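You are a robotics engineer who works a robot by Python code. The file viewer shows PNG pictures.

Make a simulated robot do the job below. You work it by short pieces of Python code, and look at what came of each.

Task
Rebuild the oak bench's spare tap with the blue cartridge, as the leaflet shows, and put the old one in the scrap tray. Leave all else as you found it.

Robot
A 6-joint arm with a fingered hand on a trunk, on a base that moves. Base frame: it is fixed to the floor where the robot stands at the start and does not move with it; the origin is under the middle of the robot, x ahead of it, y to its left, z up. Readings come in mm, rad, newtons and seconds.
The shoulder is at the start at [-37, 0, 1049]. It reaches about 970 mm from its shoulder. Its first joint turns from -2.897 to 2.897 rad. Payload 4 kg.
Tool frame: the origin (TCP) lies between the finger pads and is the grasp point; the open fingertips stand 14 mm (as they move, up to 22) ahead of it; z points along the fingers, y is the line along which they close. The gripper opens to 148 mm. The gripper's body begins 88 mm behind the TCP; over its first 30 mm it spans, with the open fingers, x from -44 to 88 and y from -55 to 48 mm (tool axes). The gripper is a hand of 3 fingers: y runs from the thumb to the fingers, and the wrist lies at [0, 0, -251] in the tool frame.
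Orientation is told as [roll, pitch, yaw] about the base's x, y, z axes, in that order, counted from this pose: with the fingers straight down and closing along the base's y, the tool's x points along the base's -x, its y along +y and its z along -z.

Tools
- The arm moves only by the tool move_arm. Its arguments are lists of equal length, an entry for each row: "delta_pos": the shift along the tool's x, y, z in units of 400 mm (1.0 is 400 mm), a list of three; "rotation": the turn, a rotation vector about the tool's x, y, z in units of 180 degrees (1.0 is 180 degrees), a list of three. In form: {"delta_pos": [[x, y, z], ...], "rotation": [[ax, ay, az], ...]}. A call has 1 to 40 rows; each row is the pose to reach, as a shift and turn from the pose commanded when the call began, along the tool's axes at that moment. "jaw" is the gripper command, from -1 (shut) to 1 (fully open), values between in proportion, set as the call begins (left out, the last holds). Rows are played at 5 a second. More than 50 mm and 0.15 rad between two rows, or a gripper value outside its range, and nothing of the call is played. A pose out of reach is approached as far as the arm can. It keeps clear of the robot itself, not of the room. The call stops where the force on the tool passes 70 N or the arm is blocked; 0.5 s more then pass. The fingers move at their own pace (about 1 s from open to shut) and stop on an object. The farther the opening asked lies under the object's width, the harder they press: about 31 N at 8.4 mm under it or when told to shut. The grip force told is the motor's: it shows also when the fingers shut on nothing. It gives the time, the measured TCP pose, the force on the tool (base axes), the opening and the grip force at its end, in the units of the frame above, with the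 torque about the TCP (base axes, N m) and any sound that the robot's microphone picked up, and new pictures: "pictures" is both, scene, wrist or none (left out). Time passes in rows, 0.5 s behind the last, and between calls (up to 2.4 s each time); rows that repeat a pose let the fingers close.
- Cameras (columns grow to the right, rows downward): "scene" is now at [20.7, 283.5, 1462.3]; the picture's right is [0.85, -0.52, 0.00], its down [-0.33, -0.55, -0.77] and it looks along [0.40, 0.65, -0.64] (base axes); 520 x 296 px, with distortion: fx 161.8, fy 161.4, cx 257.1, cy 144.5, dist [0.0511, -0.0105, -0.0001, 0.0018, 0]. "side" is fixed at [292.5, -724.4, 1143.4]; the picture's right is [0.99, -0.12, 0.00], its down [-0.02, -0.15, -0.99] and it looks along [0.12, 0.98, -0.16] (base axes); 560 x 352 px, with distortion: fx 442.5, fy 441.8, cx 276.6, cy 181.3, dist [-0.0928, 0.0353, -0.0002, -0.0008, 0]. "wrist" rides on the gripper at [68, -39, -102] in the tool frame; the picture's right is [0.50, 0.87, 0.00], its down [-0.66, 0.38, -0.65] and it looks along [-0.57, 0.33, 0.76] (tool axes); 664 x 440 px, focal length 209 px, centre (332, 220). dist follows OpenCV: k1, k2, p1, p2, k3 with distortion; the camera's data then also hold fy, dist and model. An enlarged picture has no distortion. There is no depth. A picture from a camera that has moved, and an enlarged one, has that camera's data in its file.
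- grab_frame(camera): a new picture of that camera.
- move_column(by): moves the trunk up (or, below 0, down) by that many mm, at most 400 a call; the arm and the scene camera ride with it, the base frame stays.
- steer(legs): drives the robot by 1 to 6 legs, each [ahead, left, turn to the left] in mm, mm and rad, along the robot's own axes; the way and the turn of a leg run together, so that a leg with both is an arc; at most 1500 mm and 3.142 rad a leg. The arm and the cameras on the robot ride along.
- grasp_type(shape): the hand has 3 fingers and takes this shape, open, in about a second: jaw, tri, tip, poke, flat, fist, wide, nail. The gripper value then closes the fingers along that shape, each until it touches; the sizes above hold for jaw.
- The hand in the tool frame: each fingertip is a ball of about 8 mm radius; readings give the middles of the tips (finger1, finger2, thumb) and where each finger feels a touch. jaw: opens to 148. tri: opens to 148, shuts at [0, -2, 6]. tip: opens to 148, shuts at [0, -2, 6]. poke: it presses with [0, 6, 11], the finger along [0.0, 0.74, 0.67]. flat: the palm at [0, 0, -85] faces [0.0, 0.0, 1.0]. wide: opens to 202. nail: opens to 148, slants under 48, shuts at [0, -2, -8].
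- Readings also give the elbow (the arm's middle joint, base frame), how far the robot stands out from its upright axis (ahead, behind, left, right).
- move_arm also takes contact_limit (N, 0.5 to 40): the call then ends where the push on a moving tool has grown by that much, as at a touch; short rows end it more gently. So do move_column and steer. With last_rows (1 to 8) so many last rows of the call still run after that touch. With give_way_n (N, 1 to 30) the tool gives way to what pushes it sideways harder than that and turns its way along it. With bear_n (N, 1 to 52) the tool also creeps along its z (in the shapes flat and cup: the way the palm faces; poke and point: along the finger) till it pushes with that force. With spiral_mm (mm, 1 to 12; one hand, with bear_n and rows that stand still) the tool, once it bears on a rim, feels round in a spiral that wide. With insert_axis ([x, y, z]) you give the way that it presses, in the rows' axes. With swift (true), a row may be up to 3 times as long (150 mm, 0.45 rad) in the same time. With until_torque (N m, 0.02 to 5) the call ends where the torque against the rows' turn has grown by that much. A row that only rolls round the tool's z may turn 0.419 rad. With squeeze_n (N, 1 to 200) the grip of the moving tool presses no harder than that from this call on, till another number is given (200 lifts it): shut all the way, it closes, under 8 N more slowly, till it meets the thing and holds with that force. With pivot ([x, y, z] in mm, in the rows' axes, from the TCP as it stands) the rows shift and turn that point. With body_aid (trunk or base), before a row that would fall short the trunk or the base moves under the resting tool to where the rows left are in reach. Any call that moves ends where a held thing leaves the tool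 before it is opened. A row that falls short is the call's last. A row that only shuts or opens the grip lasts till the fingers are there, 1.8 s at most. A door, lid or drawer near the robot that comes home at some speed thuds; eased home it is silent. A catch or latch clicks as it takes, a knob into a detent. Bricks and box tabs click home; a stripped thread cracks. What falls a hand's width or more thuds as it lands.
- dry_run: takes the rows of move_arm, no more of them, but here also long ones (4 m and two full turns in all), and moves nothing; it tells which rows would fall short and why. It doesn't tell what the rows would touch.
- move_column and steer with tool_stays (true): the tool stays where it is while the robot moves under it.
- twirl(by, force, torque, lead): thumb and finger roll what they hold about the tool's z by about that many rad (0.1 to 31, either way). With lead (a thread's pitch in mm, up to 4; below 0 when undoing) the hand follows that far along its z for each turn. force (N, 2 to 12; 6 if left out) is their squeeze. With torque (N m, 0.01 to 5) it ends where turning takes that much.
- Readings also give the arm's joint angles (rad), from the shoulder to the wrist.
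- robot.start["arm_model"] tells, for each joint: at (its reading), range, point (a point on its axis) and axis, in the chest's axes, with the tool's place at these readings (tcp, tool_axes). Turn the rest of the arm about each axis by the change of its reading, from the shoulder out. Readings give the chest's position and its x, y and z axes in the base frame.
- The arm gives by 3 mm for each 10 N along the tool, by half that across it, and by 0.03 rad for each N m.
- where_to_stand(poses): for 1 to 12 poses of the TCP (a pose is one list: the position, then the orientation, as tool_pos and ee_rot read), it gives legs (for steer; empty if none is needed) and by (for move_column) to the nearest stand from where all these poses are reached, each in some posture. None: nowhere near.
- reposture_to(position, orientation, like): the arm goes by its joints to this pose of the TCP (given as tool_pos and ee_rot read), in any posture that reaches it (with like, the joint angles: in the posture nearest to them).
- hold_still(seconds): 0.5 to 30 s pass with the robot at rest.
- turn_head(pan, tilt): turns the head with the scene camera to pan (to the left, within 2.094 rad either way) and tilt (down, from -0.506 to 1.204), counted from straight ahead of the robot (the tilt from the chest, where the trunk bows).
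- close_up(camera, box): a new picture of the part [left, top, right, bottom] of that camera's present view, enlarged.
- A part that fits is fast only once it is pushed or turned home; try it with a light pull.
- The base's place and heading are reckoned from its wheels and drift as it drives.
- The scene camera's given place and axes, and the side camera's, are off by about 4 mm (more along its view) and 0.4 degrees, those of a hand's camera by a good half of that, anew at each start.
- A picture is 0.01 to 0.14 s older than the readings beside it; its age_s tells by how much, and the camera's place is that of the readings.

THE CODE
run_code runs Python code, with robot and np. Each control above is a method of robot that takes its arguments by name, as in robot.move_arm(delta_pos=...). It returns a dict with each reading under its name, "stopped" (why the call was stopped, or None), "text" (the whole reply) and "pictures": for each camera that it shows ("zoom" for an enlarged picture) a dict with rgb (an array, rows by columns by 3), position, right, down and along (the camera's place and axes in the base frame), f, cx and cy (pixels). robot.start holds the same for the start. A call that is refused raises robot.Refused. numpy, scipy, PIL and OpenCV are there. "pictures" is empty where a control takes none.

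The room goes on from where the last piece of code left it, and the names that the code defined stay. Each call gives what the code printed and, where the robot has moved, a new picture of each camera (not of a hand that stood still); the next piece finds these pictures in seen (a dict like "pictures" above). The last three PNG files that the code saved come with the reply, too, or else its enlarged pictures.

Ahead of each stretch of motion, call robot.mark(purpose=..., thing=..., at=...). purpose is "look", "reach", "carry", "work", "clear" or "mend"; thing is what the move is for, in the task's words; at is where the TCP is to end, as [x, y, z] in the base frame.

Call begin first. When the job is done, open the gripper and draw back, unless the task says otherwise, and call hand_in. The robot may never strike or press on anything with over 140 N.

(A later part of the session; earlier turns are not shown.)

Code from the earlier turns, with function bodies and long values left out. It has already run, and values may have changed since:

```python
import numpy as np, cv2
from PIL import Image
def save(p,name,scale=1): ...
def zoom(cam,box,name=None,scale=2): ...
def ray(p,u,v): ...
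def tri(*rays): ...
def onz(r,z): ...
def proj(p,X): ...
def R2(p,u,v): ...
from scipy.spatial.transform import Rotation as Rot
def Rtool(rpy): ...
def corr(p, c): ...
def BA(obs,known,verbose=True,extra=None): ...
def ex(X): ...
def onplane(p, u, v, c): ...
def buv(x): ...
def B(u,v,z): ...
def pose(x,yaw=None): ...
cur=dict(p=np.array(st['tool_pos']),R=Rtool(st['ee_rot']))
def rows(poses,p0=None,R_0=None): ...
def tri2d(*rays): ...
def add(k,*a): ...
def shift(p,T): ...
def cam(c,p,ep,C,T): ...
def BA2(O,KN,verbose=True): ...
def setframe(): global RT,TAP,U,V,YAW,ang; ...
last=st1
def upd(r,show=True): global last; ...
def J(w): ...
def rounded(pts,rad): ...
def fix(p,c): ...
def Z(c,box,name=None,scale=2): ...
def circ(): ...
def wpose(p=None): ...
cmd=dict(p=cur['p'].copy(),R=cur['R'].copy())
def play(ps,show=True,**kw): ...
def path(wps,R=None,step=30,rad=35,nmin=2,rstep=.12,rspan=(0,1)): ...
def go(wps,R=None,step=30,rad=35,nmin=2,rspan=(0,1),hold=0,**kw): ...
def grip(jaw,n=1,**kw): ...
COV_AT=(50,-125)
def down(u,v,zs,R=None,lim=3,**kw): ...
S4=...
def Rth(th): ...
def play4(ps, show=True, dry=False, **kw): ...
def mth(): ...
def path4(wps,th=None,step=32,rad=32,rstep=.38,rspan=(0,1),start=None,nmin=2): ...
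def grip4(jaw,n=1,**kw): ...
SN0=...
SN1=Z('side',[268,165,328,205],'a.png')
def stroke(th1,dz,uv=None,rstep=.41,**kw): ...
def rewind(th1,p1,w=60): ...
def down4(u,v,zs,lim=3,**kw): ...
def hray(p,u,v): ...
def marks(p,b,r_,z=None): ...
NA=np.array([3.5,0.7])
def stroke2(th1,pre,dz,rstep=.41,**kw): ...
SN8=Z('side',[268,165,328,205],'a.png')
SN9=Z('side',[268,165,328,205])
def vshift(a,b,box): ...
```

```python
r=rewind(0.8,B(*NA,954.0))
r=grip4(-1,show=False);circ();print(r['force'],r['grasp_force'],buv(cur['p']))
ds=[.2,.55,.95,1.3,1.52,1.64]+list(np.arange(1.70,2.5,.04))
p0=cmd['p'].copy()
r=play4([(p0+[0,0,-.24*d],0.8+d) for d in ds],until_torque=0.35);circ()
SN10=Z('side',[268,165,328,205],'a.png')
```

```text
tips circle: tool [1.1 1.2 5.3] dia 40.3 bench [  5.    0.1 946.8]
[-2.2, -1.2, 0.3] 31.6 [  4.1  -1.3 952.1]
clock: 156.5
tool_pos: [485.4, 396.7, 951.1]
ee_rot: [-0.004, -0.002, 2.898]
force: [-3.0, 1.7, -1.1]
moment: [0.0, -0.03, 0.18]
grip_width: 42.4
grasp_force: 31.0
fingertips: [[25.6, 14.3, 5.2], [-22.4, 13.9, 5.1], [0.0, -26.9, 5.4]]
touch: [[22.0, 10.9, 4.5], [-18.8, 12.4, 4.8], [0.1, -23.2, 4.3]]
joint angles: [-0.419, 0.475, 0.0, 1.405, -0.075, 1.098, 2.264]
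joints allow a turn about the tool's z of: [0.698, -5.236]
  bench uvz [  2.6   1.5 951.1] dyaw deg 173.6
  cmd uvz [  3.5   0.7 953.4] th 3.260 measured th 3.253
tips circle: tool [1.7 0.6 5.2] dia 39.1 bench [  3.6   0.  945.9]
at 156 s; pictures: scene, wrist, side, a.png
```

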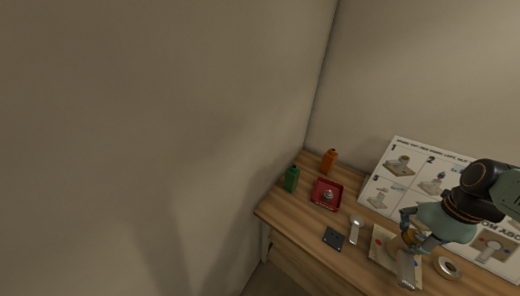

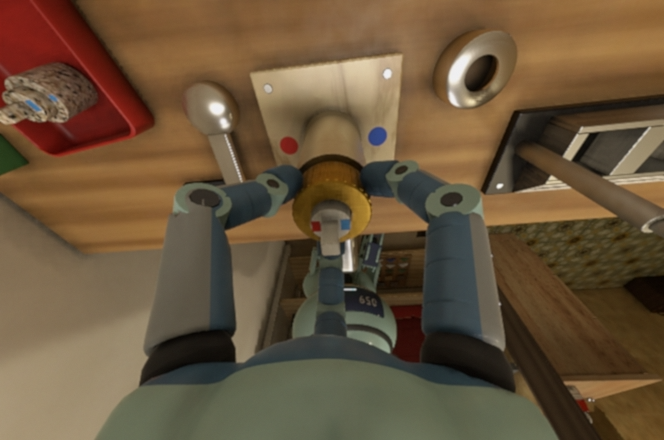

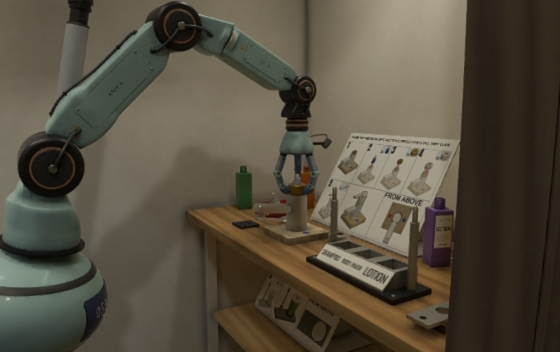

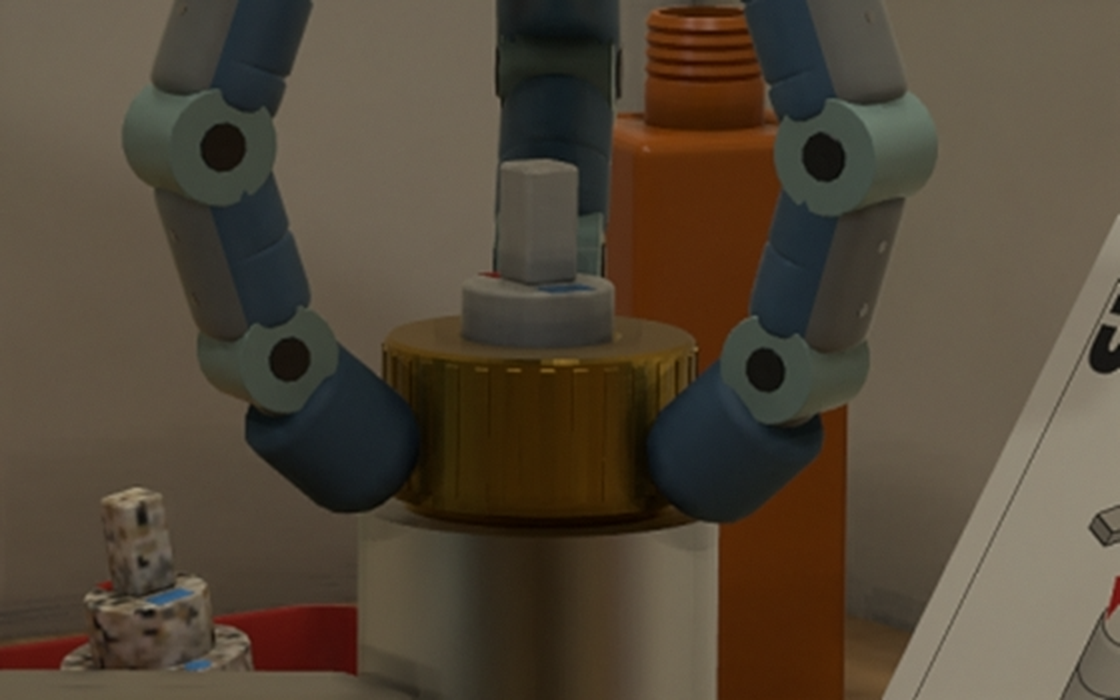

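```python
for nm,p in (('now',SN10),('SN9',SN9),('SN0',SN0)):
    print(nm,[np.round(vshift(S4,p,b),2).tolist() for b in [(208,150,226,168),(240,174,272,192),(310,152,330,168),(225,248,275,264)]])
ims=[np.asarray(p['rgb'])[150:272,185:355] for p in (S4,SN0,SN9,SN10)]
Image.fromarray(np.vstack([np.hstack(ims[:2]),np.hstack(ims[2:])]).astype(np.uint8)).resize((340*4,244*4),Image.BICUBIC).save('a.png')
print(last['text'])
```

```text
now [[0.98, 0.25], [0.56, -2.7], [0.99, 0.4], [0.98, 0.25]]
SN9 [[0.98, -1.55], [0.66, -1.65], [0.58, 12.5], [0.89, -1.55]]
SN0 [[0.99, -0.05], [0.76, 4.5], [0.13, 2.6], [1.0, -0.1]]
clock: 156.5
tool_pos: [485.4, 396.7, 951.1]
ee_rot: [-0.004, -0.002, 2.898]
force: [-3.0, 1.7, -1.1]
moment: [0.0, -0.03, 0.18]
grip_width: 42.4
grasp_force: 31.0
shape: jaw
fingertips: [[25.6, 14.3, 5.2], [-22.4, 13.9, 5.1], [0.0, -26.9, 5.4]]
touch: [[22.0, 10.9, 4.5], [-18.8, 12.4, 4.8], [0.1, -23.2, 4.3]]
joint angles: [-0.419, 0.475, 0.0, 1.405, -0.075, 1.098, 2.264]
elbow: [195.1, 257.0, 1324.4]
joints allow a turn about the tool's z of: [0.698, -5.236]
trunk travel left (down, up): [-200.0, 117.0]
robot x, y, heading: [-9.8, 172.0, 0.001]
stands out: [600.0, 309.0, 410.0, 260.0]
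chest position: [-76.8, 172.9, 1054.5]
chest axes: [[0.9839, 0.0007, -0.1787], [-0.0007, 1.0, -0.0002], [0.1787, 0.0003, 0.9839]]
head pan, tilt: [1.025, 0.698]
at 156 s; pictures: a.png
```

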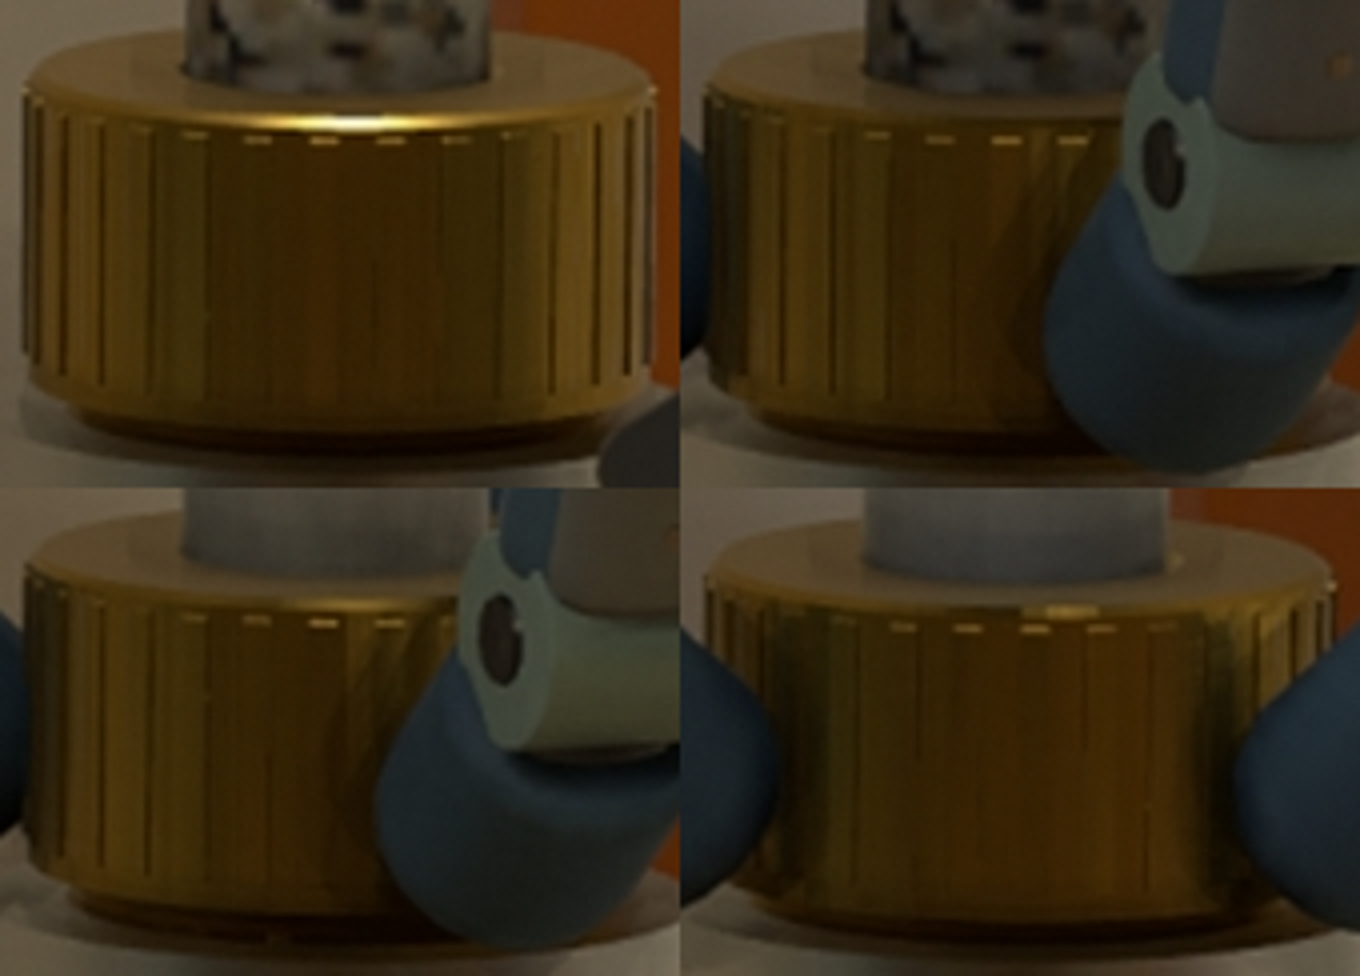

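```python
p0=cmd['p'].copy();t0=cmd['th']
r=play4([(p0+[0,0,-.24*d],t0+d) for d in np.arange(.04,.41,.04)],until_torque=0.3);circ()
SN11=Z('side',[268,165,328,205])
print([np.round(vshift(S4,SN11,b),2).tolist() for b in [(208,150,226,168),(310,152,330,168),(235,248,275,264)]])
def pair(a,b):
    ims=[np.asarray(p['rgb'])[150:272,170:370] for p in (a,b)]
    Image.fromarray(np.vstack(ims).astype(np.uint8)).resize((200*4,244*4),Image.BICUBIC).save('a.png')
pair(SN10,SN11)
```

```text
clock: 159.6
tool_pos: [485.4, 396.9, 950.9]
ee_rot: [-0.008, -0.002, 2.6]
force: [-0.6, 0.7, -0.3]
moment: [0.0, -0.04, 0.43]
grip_width: 43.1
grasp_force: 31.8
fingertips: [[26.1, 12.6, 4.8], [-22.4, 13.9, 5.1], [0.0, -26.9, 5.4]]
touch: [[21.5, 11.3, 5.1], [-19.4, 10.5, 5.0], [1.2, -23.0, 5.0]]
joint angles: [-0.421, 0.473, 0.0, 1.408, -0.077, 1.093, 2.564]
joints allow a turn about the tool's z of: [0.349, -5.585]
stopped in row 9: the torque grew by the amount asked; the commanded pose is now the measured one
  bench uvz [  2.6   1.7 950.9] dyaw deg 156.5
  !! commanded pose to be re-based
  cmd uvz [  3.5   0.7 953.3] th 3.660 measured th 3.551
tips circle: tool [1.5 0.5 5.1] dia 38.8 bench [  3.2   0.2 945.8]
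[[0.97, 0.5], [0.27, 7.65], [0.92, 0.45]]
at 160 s; pictures: scene, wrist, side, a.png
```

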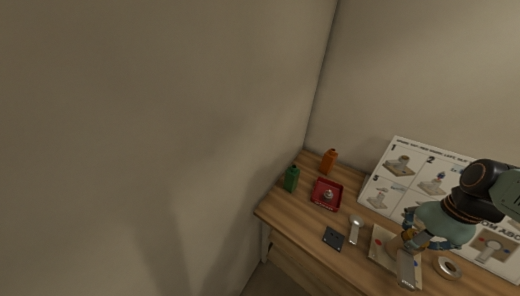

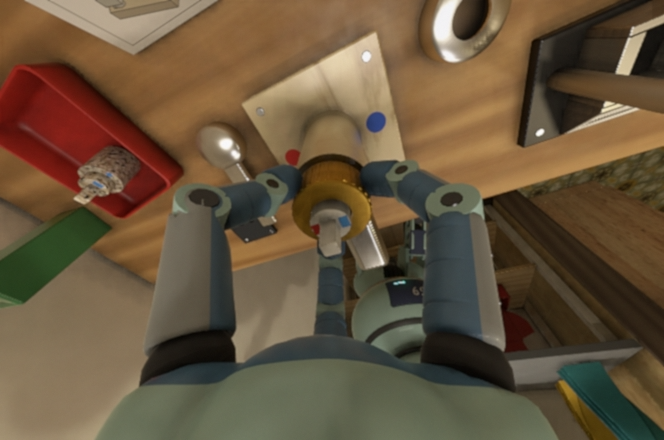

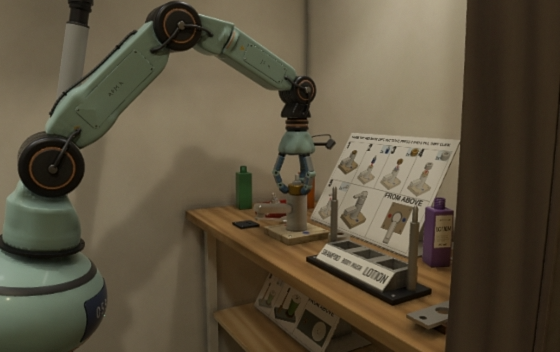

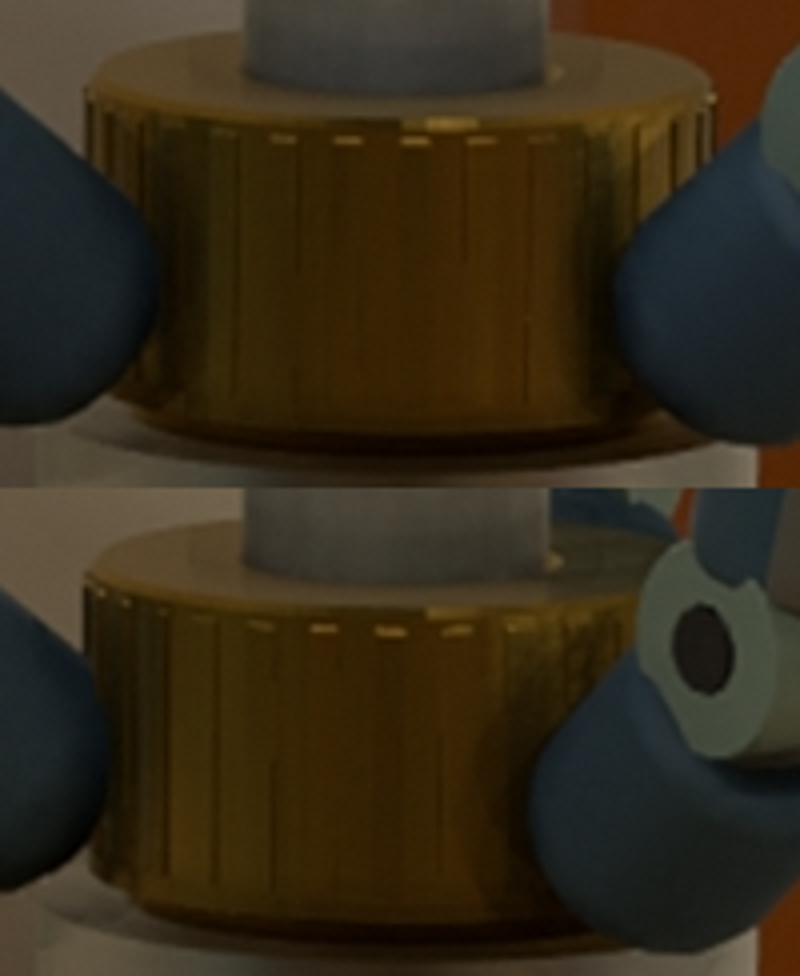

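```python
cmd['th']=mth();cmd['p']=cur['p'].copy()
p0=cmd['p'].copy();t0=cmd['th']
r=play4([(p0,t0+d) for d in np.arange(.03,.31,.03)],until_torque=0.2);circ()
SN12=Z('side',[268,165,328,205])
print([np.round(vshift(S4,SN12,b),2).tolist() for b in [(208,150,226,168),(235,248,265,264)]])
pair(SN11,SN12)
```

```text
clock: 160.9
tool_pos: [485.3, 396.9, 950.9]
ee_rot: [-0.01, 0.003, 2.544]
force: [0.6, -0.4, -0.1]
moment: [0.03, -0.02, 0.47]
grip_width: 43.1
grasp_force: 30.7
fingertips: [[26.3, 14.1, 4.8], [-22.4, 13.9, 5.1], [0.2, -28.5, 5.3]]
touch: [[22.7, 10.6, 5.5], [-18.4, 10.7, 4.7], [0.7, -23.0, 4.8]]
joint angles: [-0.421, 0.469, 0.0, 1.414, -0.079, 1.086, 2.62]
joints allow a turn about the tool's z of: [0.349, -5.585]
stopped in row 3: the torque grew by the amount asked; the commanded pose is now the measured one
  bench uvz [  2.5   1.7 950.9] dyaw deg 153.3
  !! commanded pose to be re-based
  cmd uvz [  2.6   1.7 950.9] th 3.851 measured th 3.607
tips circle: tool [ 2.  -0.3  5.1] dia 40.5 bench [  4.    0.2 945.8]
[[0.96, 0.5], [0.93, 0.35]]
at 161 s; pictures: scene, wrist, side, a.png
```

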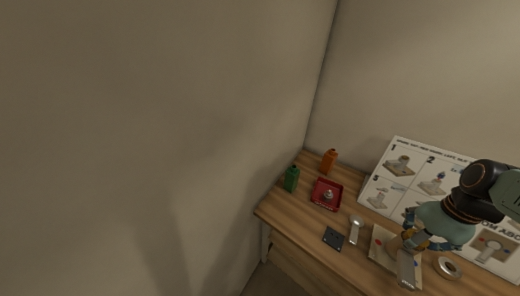

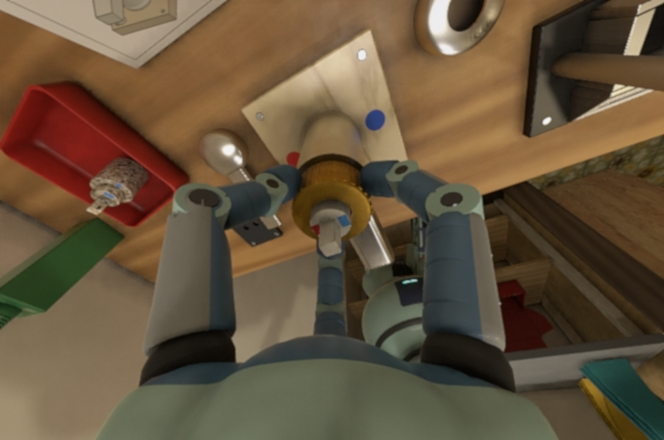

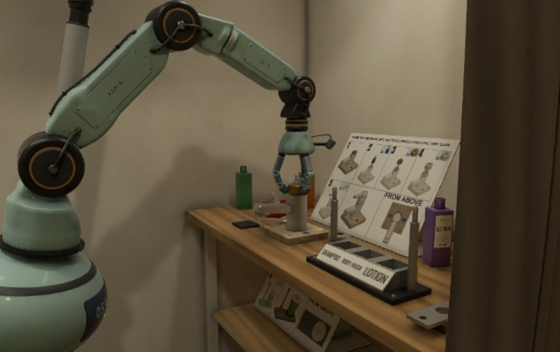

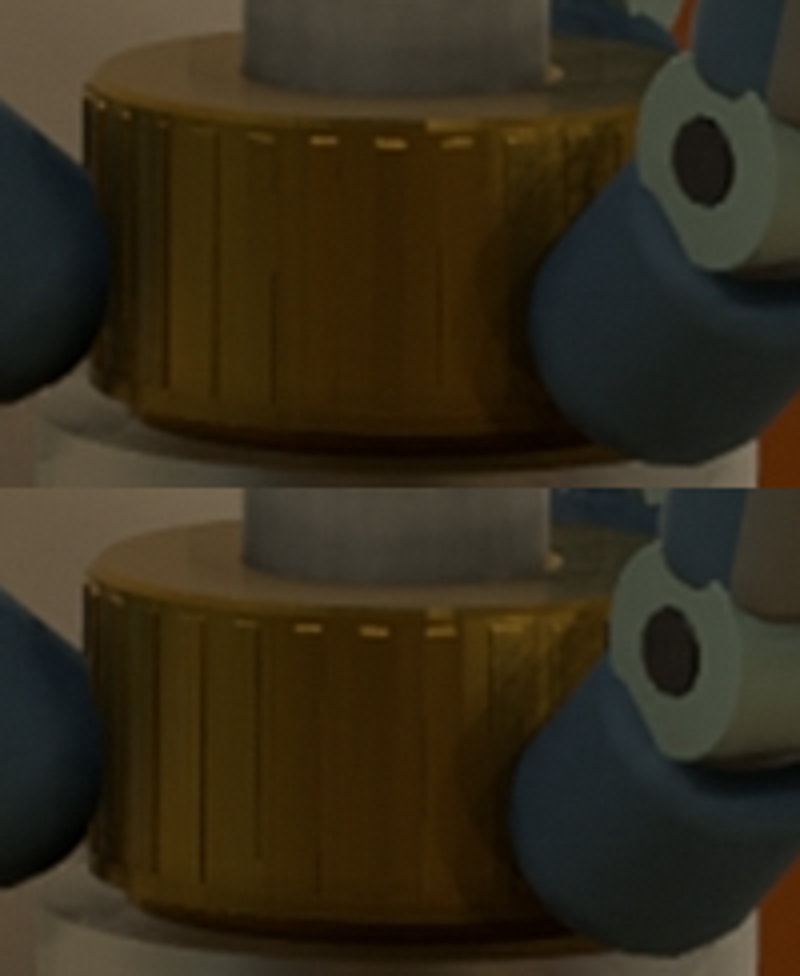

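```python
cmd['th']=mth();cmd['p']=cur['p'].copy()
p0=cmd['p'].copy();t0=cmd['th']
r=play4([(p0,t0+d) for d in (.04,.08,.12,.15,.18)],until_torque=0.55);circ()
SN13=Z('side',[268,165,328,205])
print([np.round(vshift(S4,SN13,b),2).tolist() for b in [(208,150,226,168),(225,248,250,264)]])
pair(SN12,SN13)
```

```text
clock: 162.4
tool_pos: [485.8, 397.0, 950.9]
ee_rot: [-0.01, 0.002, 2.372]
force: [0.4, 0.5, -0.2]
moment: [-0.01, 0.0, 0.55]
grip_width: 43.1
grasp_force: 31.3
fingertips: [[25.8, 12.3, 4.9], [-24.2, 13.7, 5.1], [0.2, -28.5, 5.3]]
touch: [[22.9, 10.5, 4.5], [-20.0, 11.5, 5.0], [-0.9, -22.3, 5.1]]
joint angles: [-0.421, 0.469, 0.0, 1.414, -0.08, 1.084, 2.793]
joints allow a turn about the tool's z of: [0.175, -5.76]
  bench uvz [  3.    1.6 950.9] dyaw deg 143.5
  cmd uvz [  2.5   1.7 950.9] th 3.787 measured th 3.779
tips circle: tool [ 0.4 -0.2  5.1] dia 40.6 bench [  3.5   1.3 945.8]
[[0.97, 0.55], [0.95, 0.4]]
at 162 s; pictures: scene, wrist, side, a.png
```

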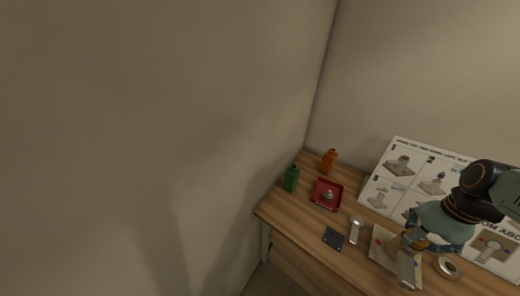

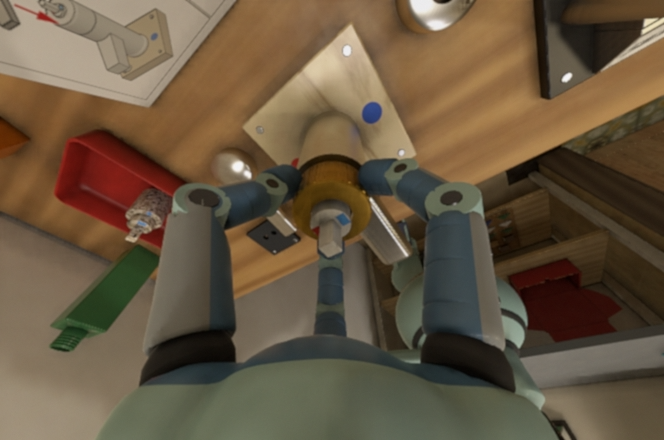

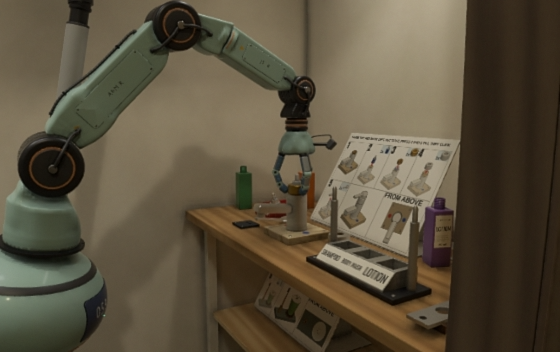

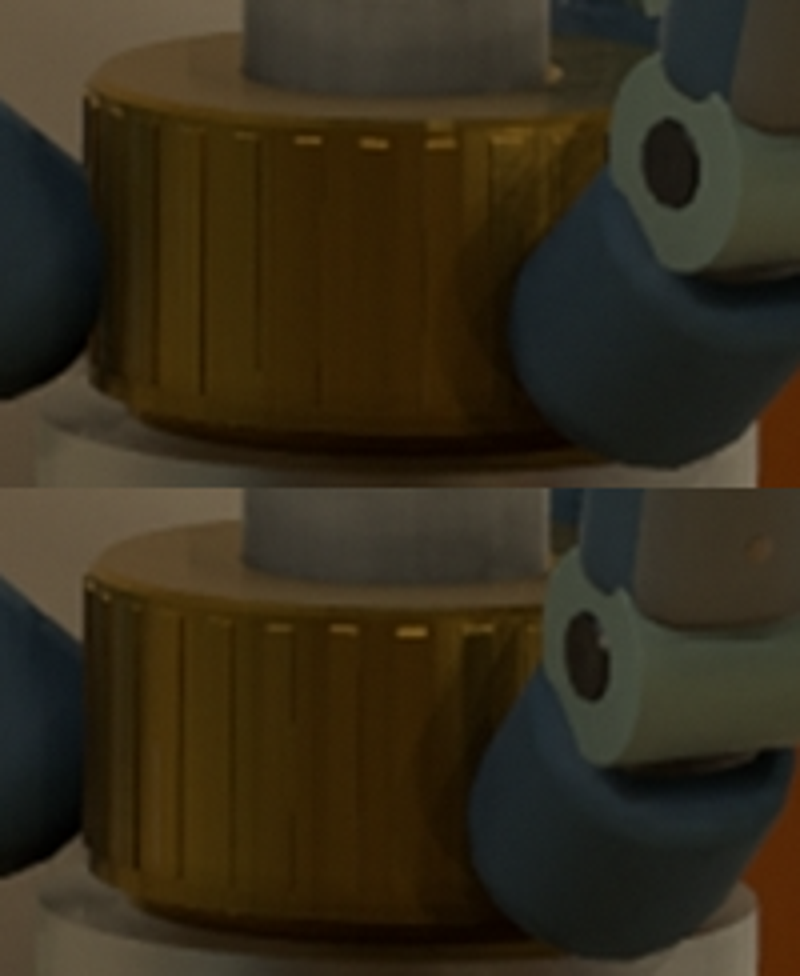

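```python
robot.mark(purpose='clear',thing="spare tap's nut",at=cur['p'].tolist())
r=grip4(J(68),show=False);print(r['tool_pos'],r['ee_rot'],buv(cur['p']))
def playR(ps,p0,R_0,show=True,**kw):
    # from a freshly read pose (with any small tilt) to poses (position, th)
    dp=[];ro=[];prev=np.zeros(3)
    for p,t in ps:
        dp.append((R_0.T@(np.array(p)-p0)/400).tolist())
        v=Rot.from_matrix(R_0.T@Rth(t)).as_rotvec();n=np.linalg.norm(v)
        if n>1e-6:
            v2=v*(n-2*np.pi)/n
            if np.linalg.norm(v2-prev)<np.linalg.norm(v-prev): v=v2
        prev=v;ro.append((v/np.pi).tolist())
    r=robot.move_arm(delta_pos=dp,rotation=ro,**kw);upd(r,show)
    cmd['p']=np.array(ps[-1][0],float);cmd['th']=ps[-1][1];cmd['R']=Rth(cmd['th'])
    if show: print('  cmd uvz',buv(cmd['p']),'th %.3f'%cmd['th'],'measured th %.3f'%mth())
    return r
cmd['th']=mth();cmd['p']=cur['p'].copy();u0,v0,_=buv(cur['p'])
robot.mark(purpose='reach',thing="spare tap's cover",at=B(*COV_AT,842).tolist())
ps=path4([B(u0,v0,1016),B(*COV_AT,1016),B(*COV_AT,843)],th=0.,rspan=(0.03,.74),rstep=.40)
for p,t in ps: print(buv(p),round(t,2))
r=playR(ps,cur['p'].copy(),cur['R'].copy(),swift=True)
WVe=Z('wrist',[235,50,435,260],'a.png');SN14=Z('side',[268,165,328,205],'b.png')
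```

```text
[485.9, 396.9, 950.8] [-0.011, 0.002, 2.353] [  3.1   1.5 950.8]
[  3.1   1.5 960.4] 3.73
[  3.1   1.5 973.5] 3.54
[  3.2   1.2 989.6] 3.29
[   5.5   -4.9 1006.7] 2.98
[  11.8  -22.1 1015.6] 2.63
[  19.7  -43.2 1016. ] 2.26
[  28.   -65.6 1016. ] 1.87
[  36.6  -88.7 1016. ] 1.49
[  45.1 -111.8 1012.3] 1.12
[  49.8 -124.4  992.3] 0.78
[  50.  -125.   967.6] 0.47
[  50.  -125.   943.8] 0.22
[  50.  -125.   921.3] 0.04
[  50.  -125.   900.4] 0.0
[  50.  -125.   881.8] 0.0
[  50.  -125.   865.7] 0.0
[  50.  -125.   852.6] 0.0
[  50. -125.  843.] 0.0
clock: 167.6
tool_pos: [575.4, 299.7, 844.3]
ee_rot: [0.0, 0.001, -0.135]
force: [0.2, 0.1, 0.5]
moment: [-0.07, -0.02, -0.01]
grip_width: 68.8
grasp_force: 0.1
fingertips: [[35.7, 22.0, 5.3], [-37.0, 20.6, 6.4], [-0.4, -41.5, 5.2]]
joint angles: [-0.204, 0.752, 0.0, 1.192, -0.042, 1.025, -1.213]
joints allow a turn about the tool's z of: [4.189, -1.745]
  bench uvz [  48.7 -122.5  844.3] dyaw deg -0.2
  cmd uvz [  50. -125.  843.] th 0.000 measured th 0.003
at 168 s; pictures: scene, wrist, side, a.png, b.png
```

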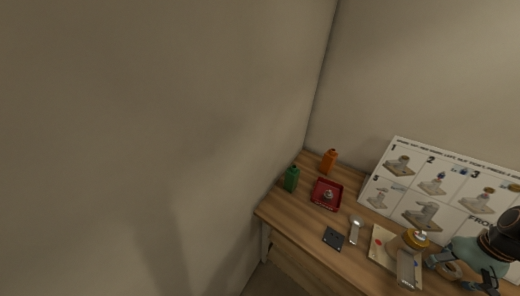

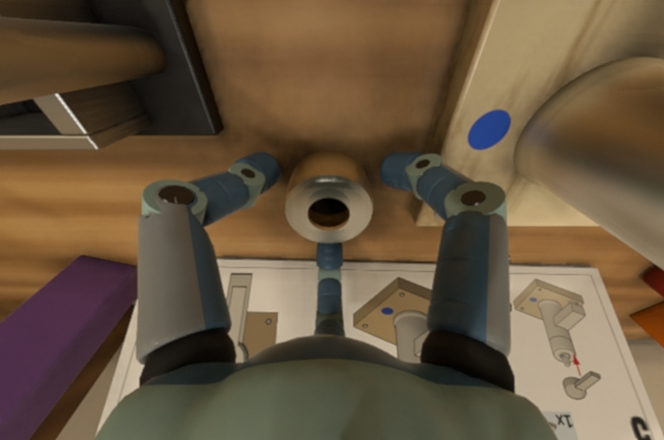

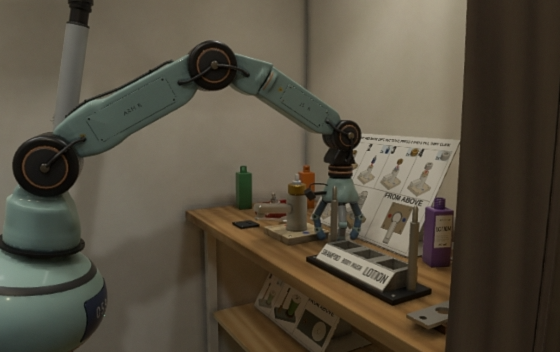

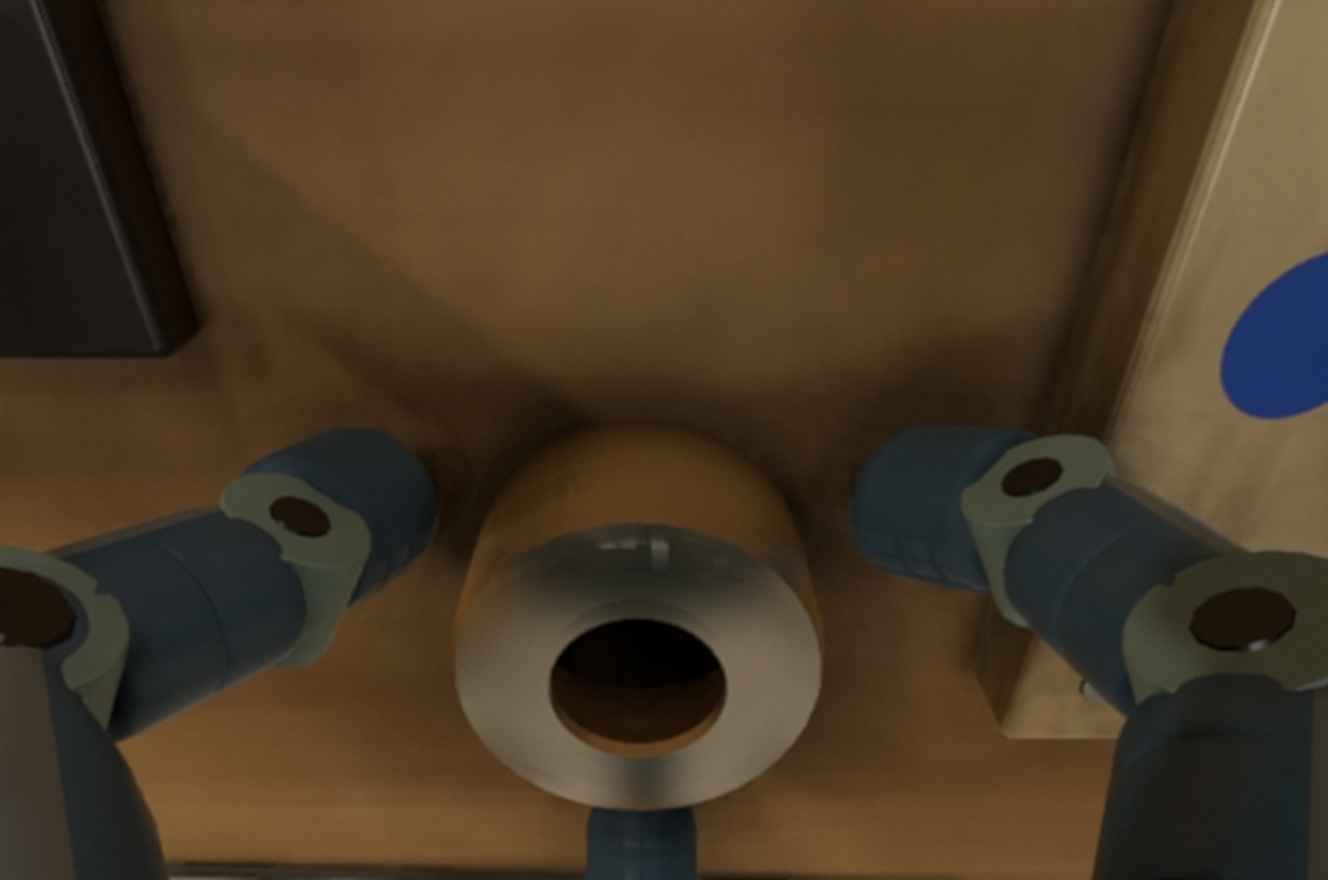

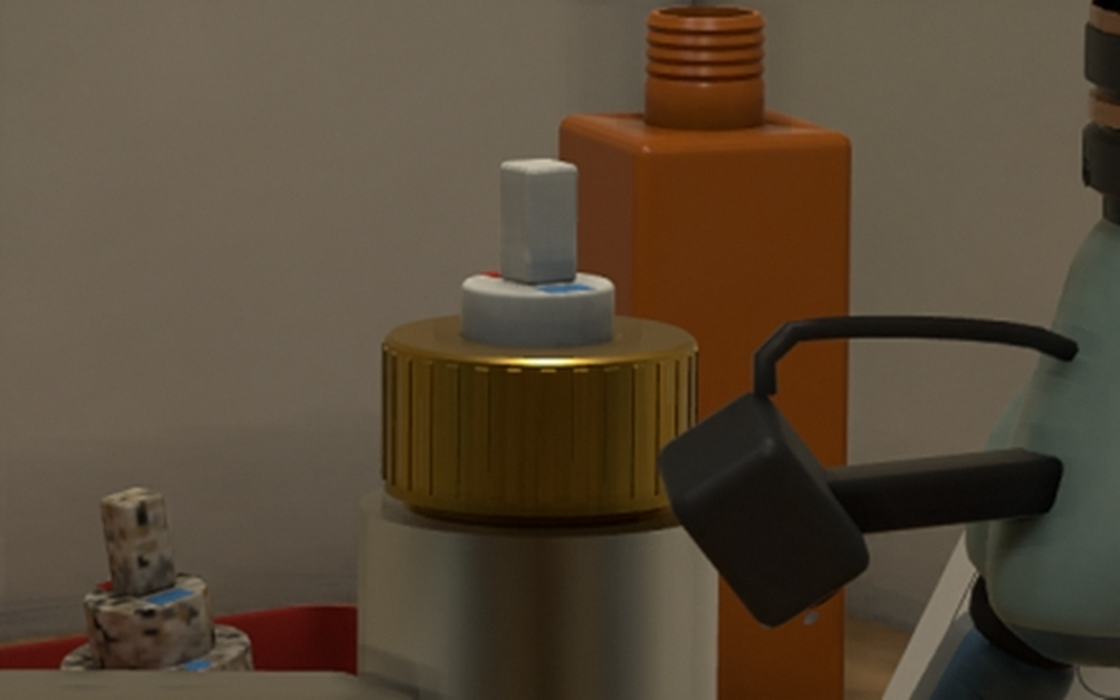

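```python
r=grip4(-1);c,w=circ()
robot.mark(purpose='carry',thing="spare tap's cover",at=B(3.8,0,959).tolist())
VA=np.array([4.0,-0.3])
ps=path4([B(*COV_AT,1032),B(*VA,1032),B(*VA,1010)],step=32,rad=28)+[(B(*VA,z),0.) for z in (1002,994,988)]
r=play4(ps);circ()
SV2=Z('side',[268,165,328,205],'a.png');WV2=Z('wrist',[270,100,400,260],'b.png');C14=Z('scene',[390,215,440,260],'c.png')
```

```text
clock: 168.9
tool_pos: [575.4, 299.7, 844.7]
ee_rot: [0.0, 0.001, -0.135]
force: [-0.6, 0.3, -0.6]
mean force: [-0.04, 0.15, 0.16]
moment: [0.03, 0.04, 0.0]
grip_width: 50.0
grasp_force: 30.6
fingertips: [[25.6, 16.0, 5.0], [-29.2, 15.8, 5.3], [-0.3, -30.3, 4.6]]
touch: [[21.8, 14.2, 5.3], [-25.8, 14.1, 5.1], [-0.4, -25.7, 5.0]]
joint angles: [-0.204, 0.752, 0.0, 1.192, -0.042, 1.023, -1.213]
joints allow a turn about the tool's z of: [4.189, -1.745]
  bench uvz [  48.7 -122.5  844.7] dyaw deg -0.2
  cmd uvz [  50. -125.  843.] th 0.000 measured th 0.003
tips circle: tool [-1.7  0.9  5. ] dia 46.5 bench [  50.7 -122.6  839.7]
clock: 172.8
tool_pos: [489.4, 396.5, 988.2]
ee_rot: [0.002, 0.007, -0.136]
force: [-0.3, -0.2, 0.1]
moment: [0.0, 0.0, 0.02]
grip_width: 49.8
grasp_force: 30.7
fingertips: [[25.6, 16.0, 5.0], [-28.9, 16.8, 4.7], [0.3, -30.1, 4.4]]
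touch: [[21.2, 14.4, 5.1], [-25.2, 13.9, 4.8], [0.0, -26.5, 5.4]]
joint angles: [-0.422, 0.45, 0.0, 1.337, -0.073, 1.197, -0.991]
joints allow a turn about the tool's z of: [4.014, -1.92]
  bench uvz [  6.2  -0.2 988.2] dyaw deg -0.2
  cmd uvz [  4.   -0.3 988. ] th 0.000 measured th 0.004
tips circle: tool [-1.9  1.1  4.7] dia 46.5 bench [  8.3  -0.2 983.5]
at 173 s; pictures: scene, wrist, side, a.png, b.png, c.png
```

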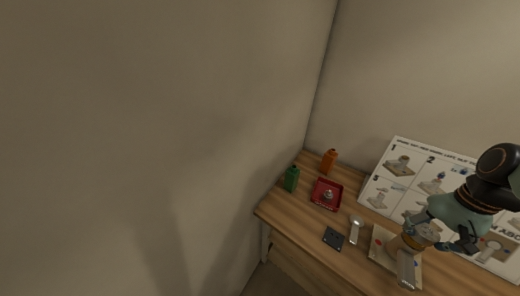

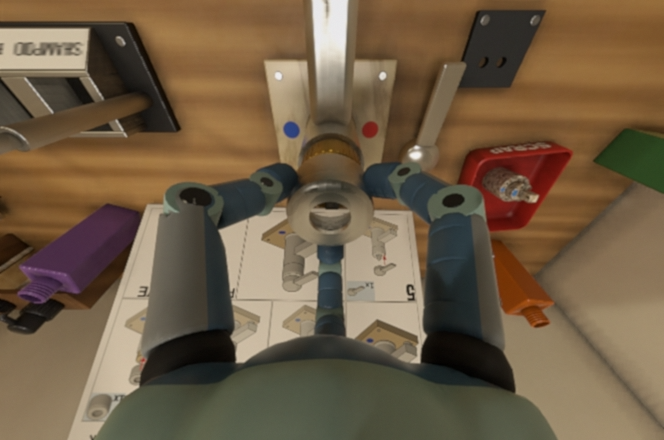

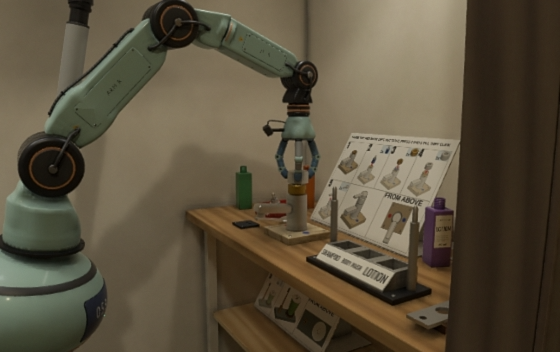

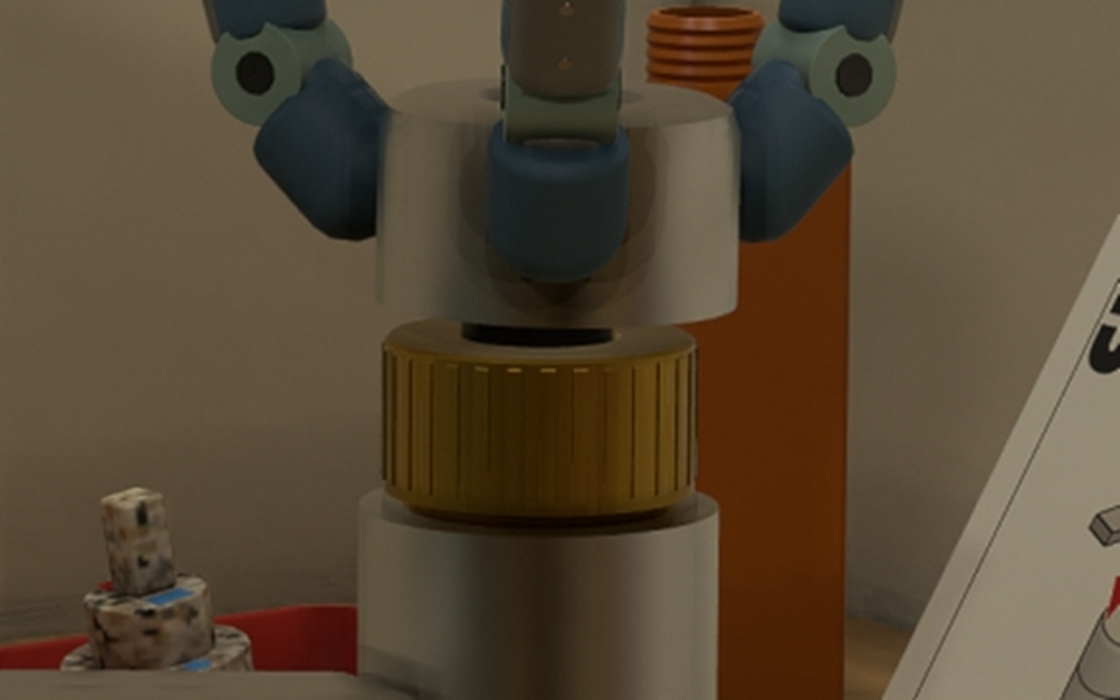

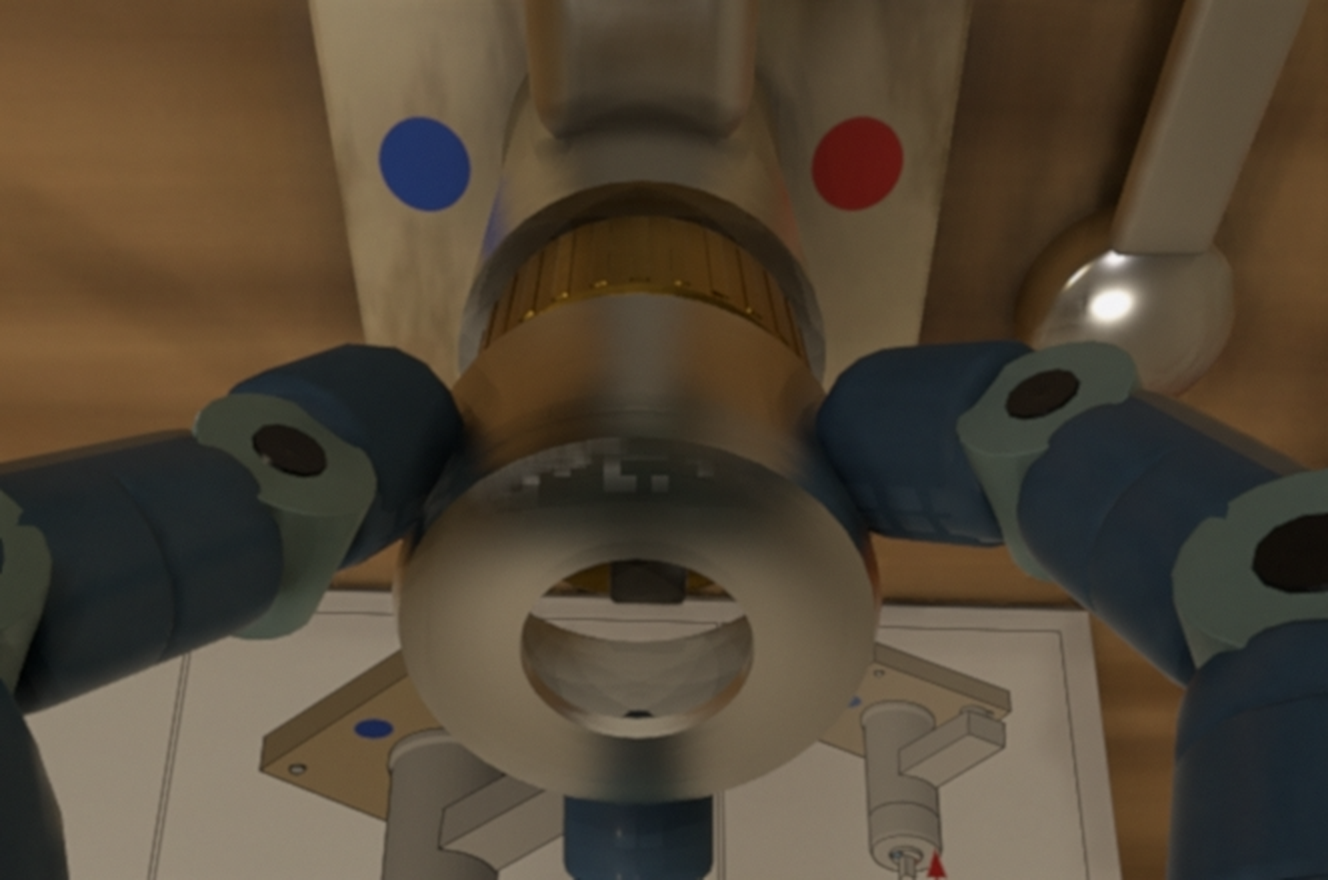

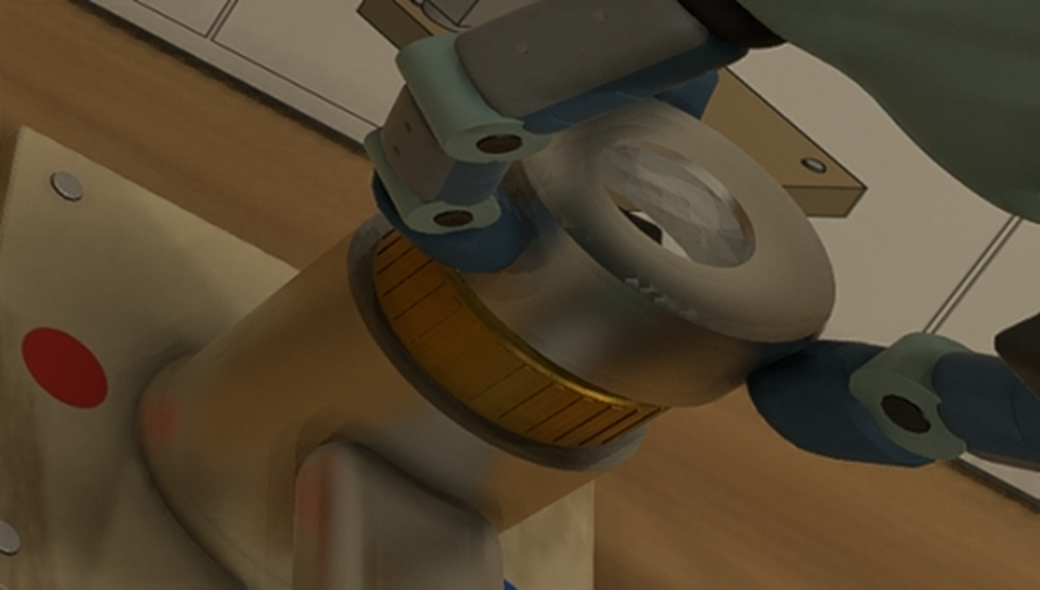

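```python
VA=np.array([1.6,0.4])
r=down4(*VA,(986.5,984,981,978,974,970,966,963,961,959.5,958,956.5),lim=5);circ()
SV3=Z('side',[268,165,328,205],'a.png')
```

```text
clock: 175.5
tool_pos: [485.4, 395.7, 959.3]
ee_rot: [0.002, 0.005, -0.136]
force: [0.8, 0.2, 1.8]
moment: [0.03, -0.08, -0.01]
grip_width: 49.8
grasp_force: 31.0
fingertips: [[25.6, 16.0, 5.0], [-28.9, 16.8, 4.7], [0.3, -30.1, 4.4]]
touch: [[21.9, 14.0, 5.3], [-24.9, 14.3, 4.6], [0.5, -25.6, 5.2]]
joint angles: [-0.419, 0.468, 0.0, 1.396, -0.075, 1.119, -0.988]
joints allow a turn about the tool's z of: [3.84, -1.92]
heard: snap
  bench uvz [  2.2   0.6 959.3] dyaw deg -0.2
  cmd uvz [  1.6   0.4 956.5] th 0.000 measured th 0.004
tips circle: tool [-1.9  1.1  4.7] dia 46.5 bench [  4.3   0.6 954.6]
at 175 s; pictures: scene, wrist, side, a.png
```

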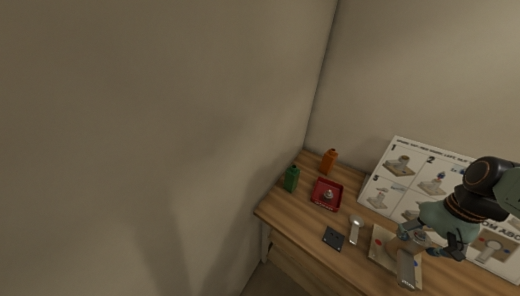

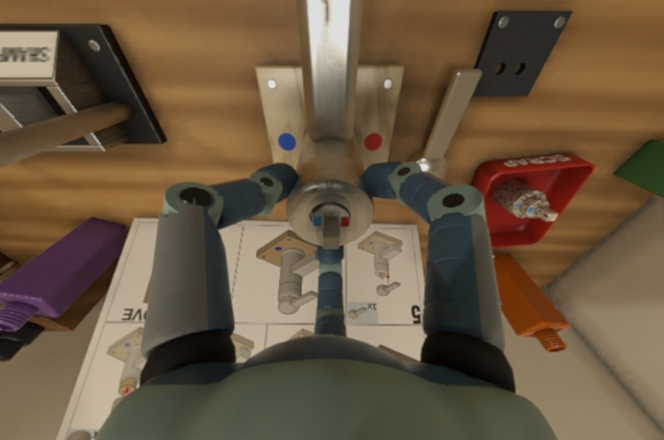

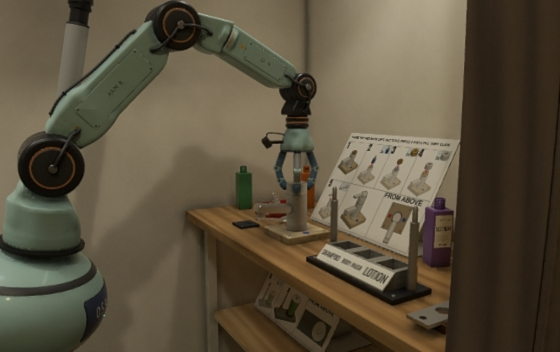

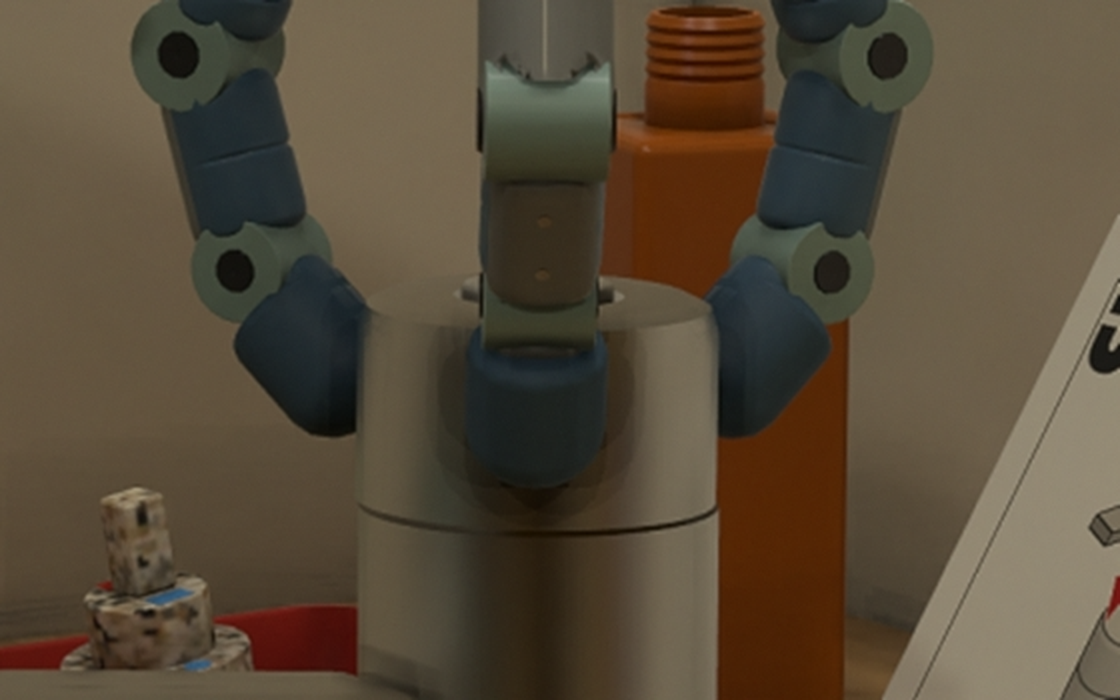

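```python
robot.mark(purpose='work',thing="spare tap's cover",at=B(*VA,954).tolist())
r=play4([(B(*VA,z),0.) for z in (955.5,954.5,953.5)]);circ()
SV4=Z('side',[268,165,328,205],'a.png')
```

```text
clock: 176.2
tool_pos: [485.2, 396.5, 957.8]
ee_rot: [0.003, 0.003, -0.135]
force: [0.2, -0.5, 6.8]
moment: [-0.05, -0.05, 0.03]
grip_width: 50.2
grasp_force: 31.2
fingertips: [[25.6, 16.0, 5.0], [-28.9, 16.8, 4.7], [0.3, -30.1, 4.4]]
touch: [[22.8, 13.4, 4.7], [-24.5, 14.0, 5.1], [-0.8, -25.9, 5.3]]
joint angles: [-0.419, 0.469, 0.0, 1.4, -0.077, 1.112, -0.988]
joints allow a turn about the tool's z of: [3.84, -1.92]
  bench uvz [  2.3   1.4 957.8] dyaw deg -0.2
  cmd uvz [  1.6   0.4 953.5] th 0.000 measured th 0.003
tips circle: tool [-1.9  1.1  4.7] dia 46.5 bench [  4.5   1.4 953.1]
at 176 s; pictures: scene, wrist, side, a.png
```

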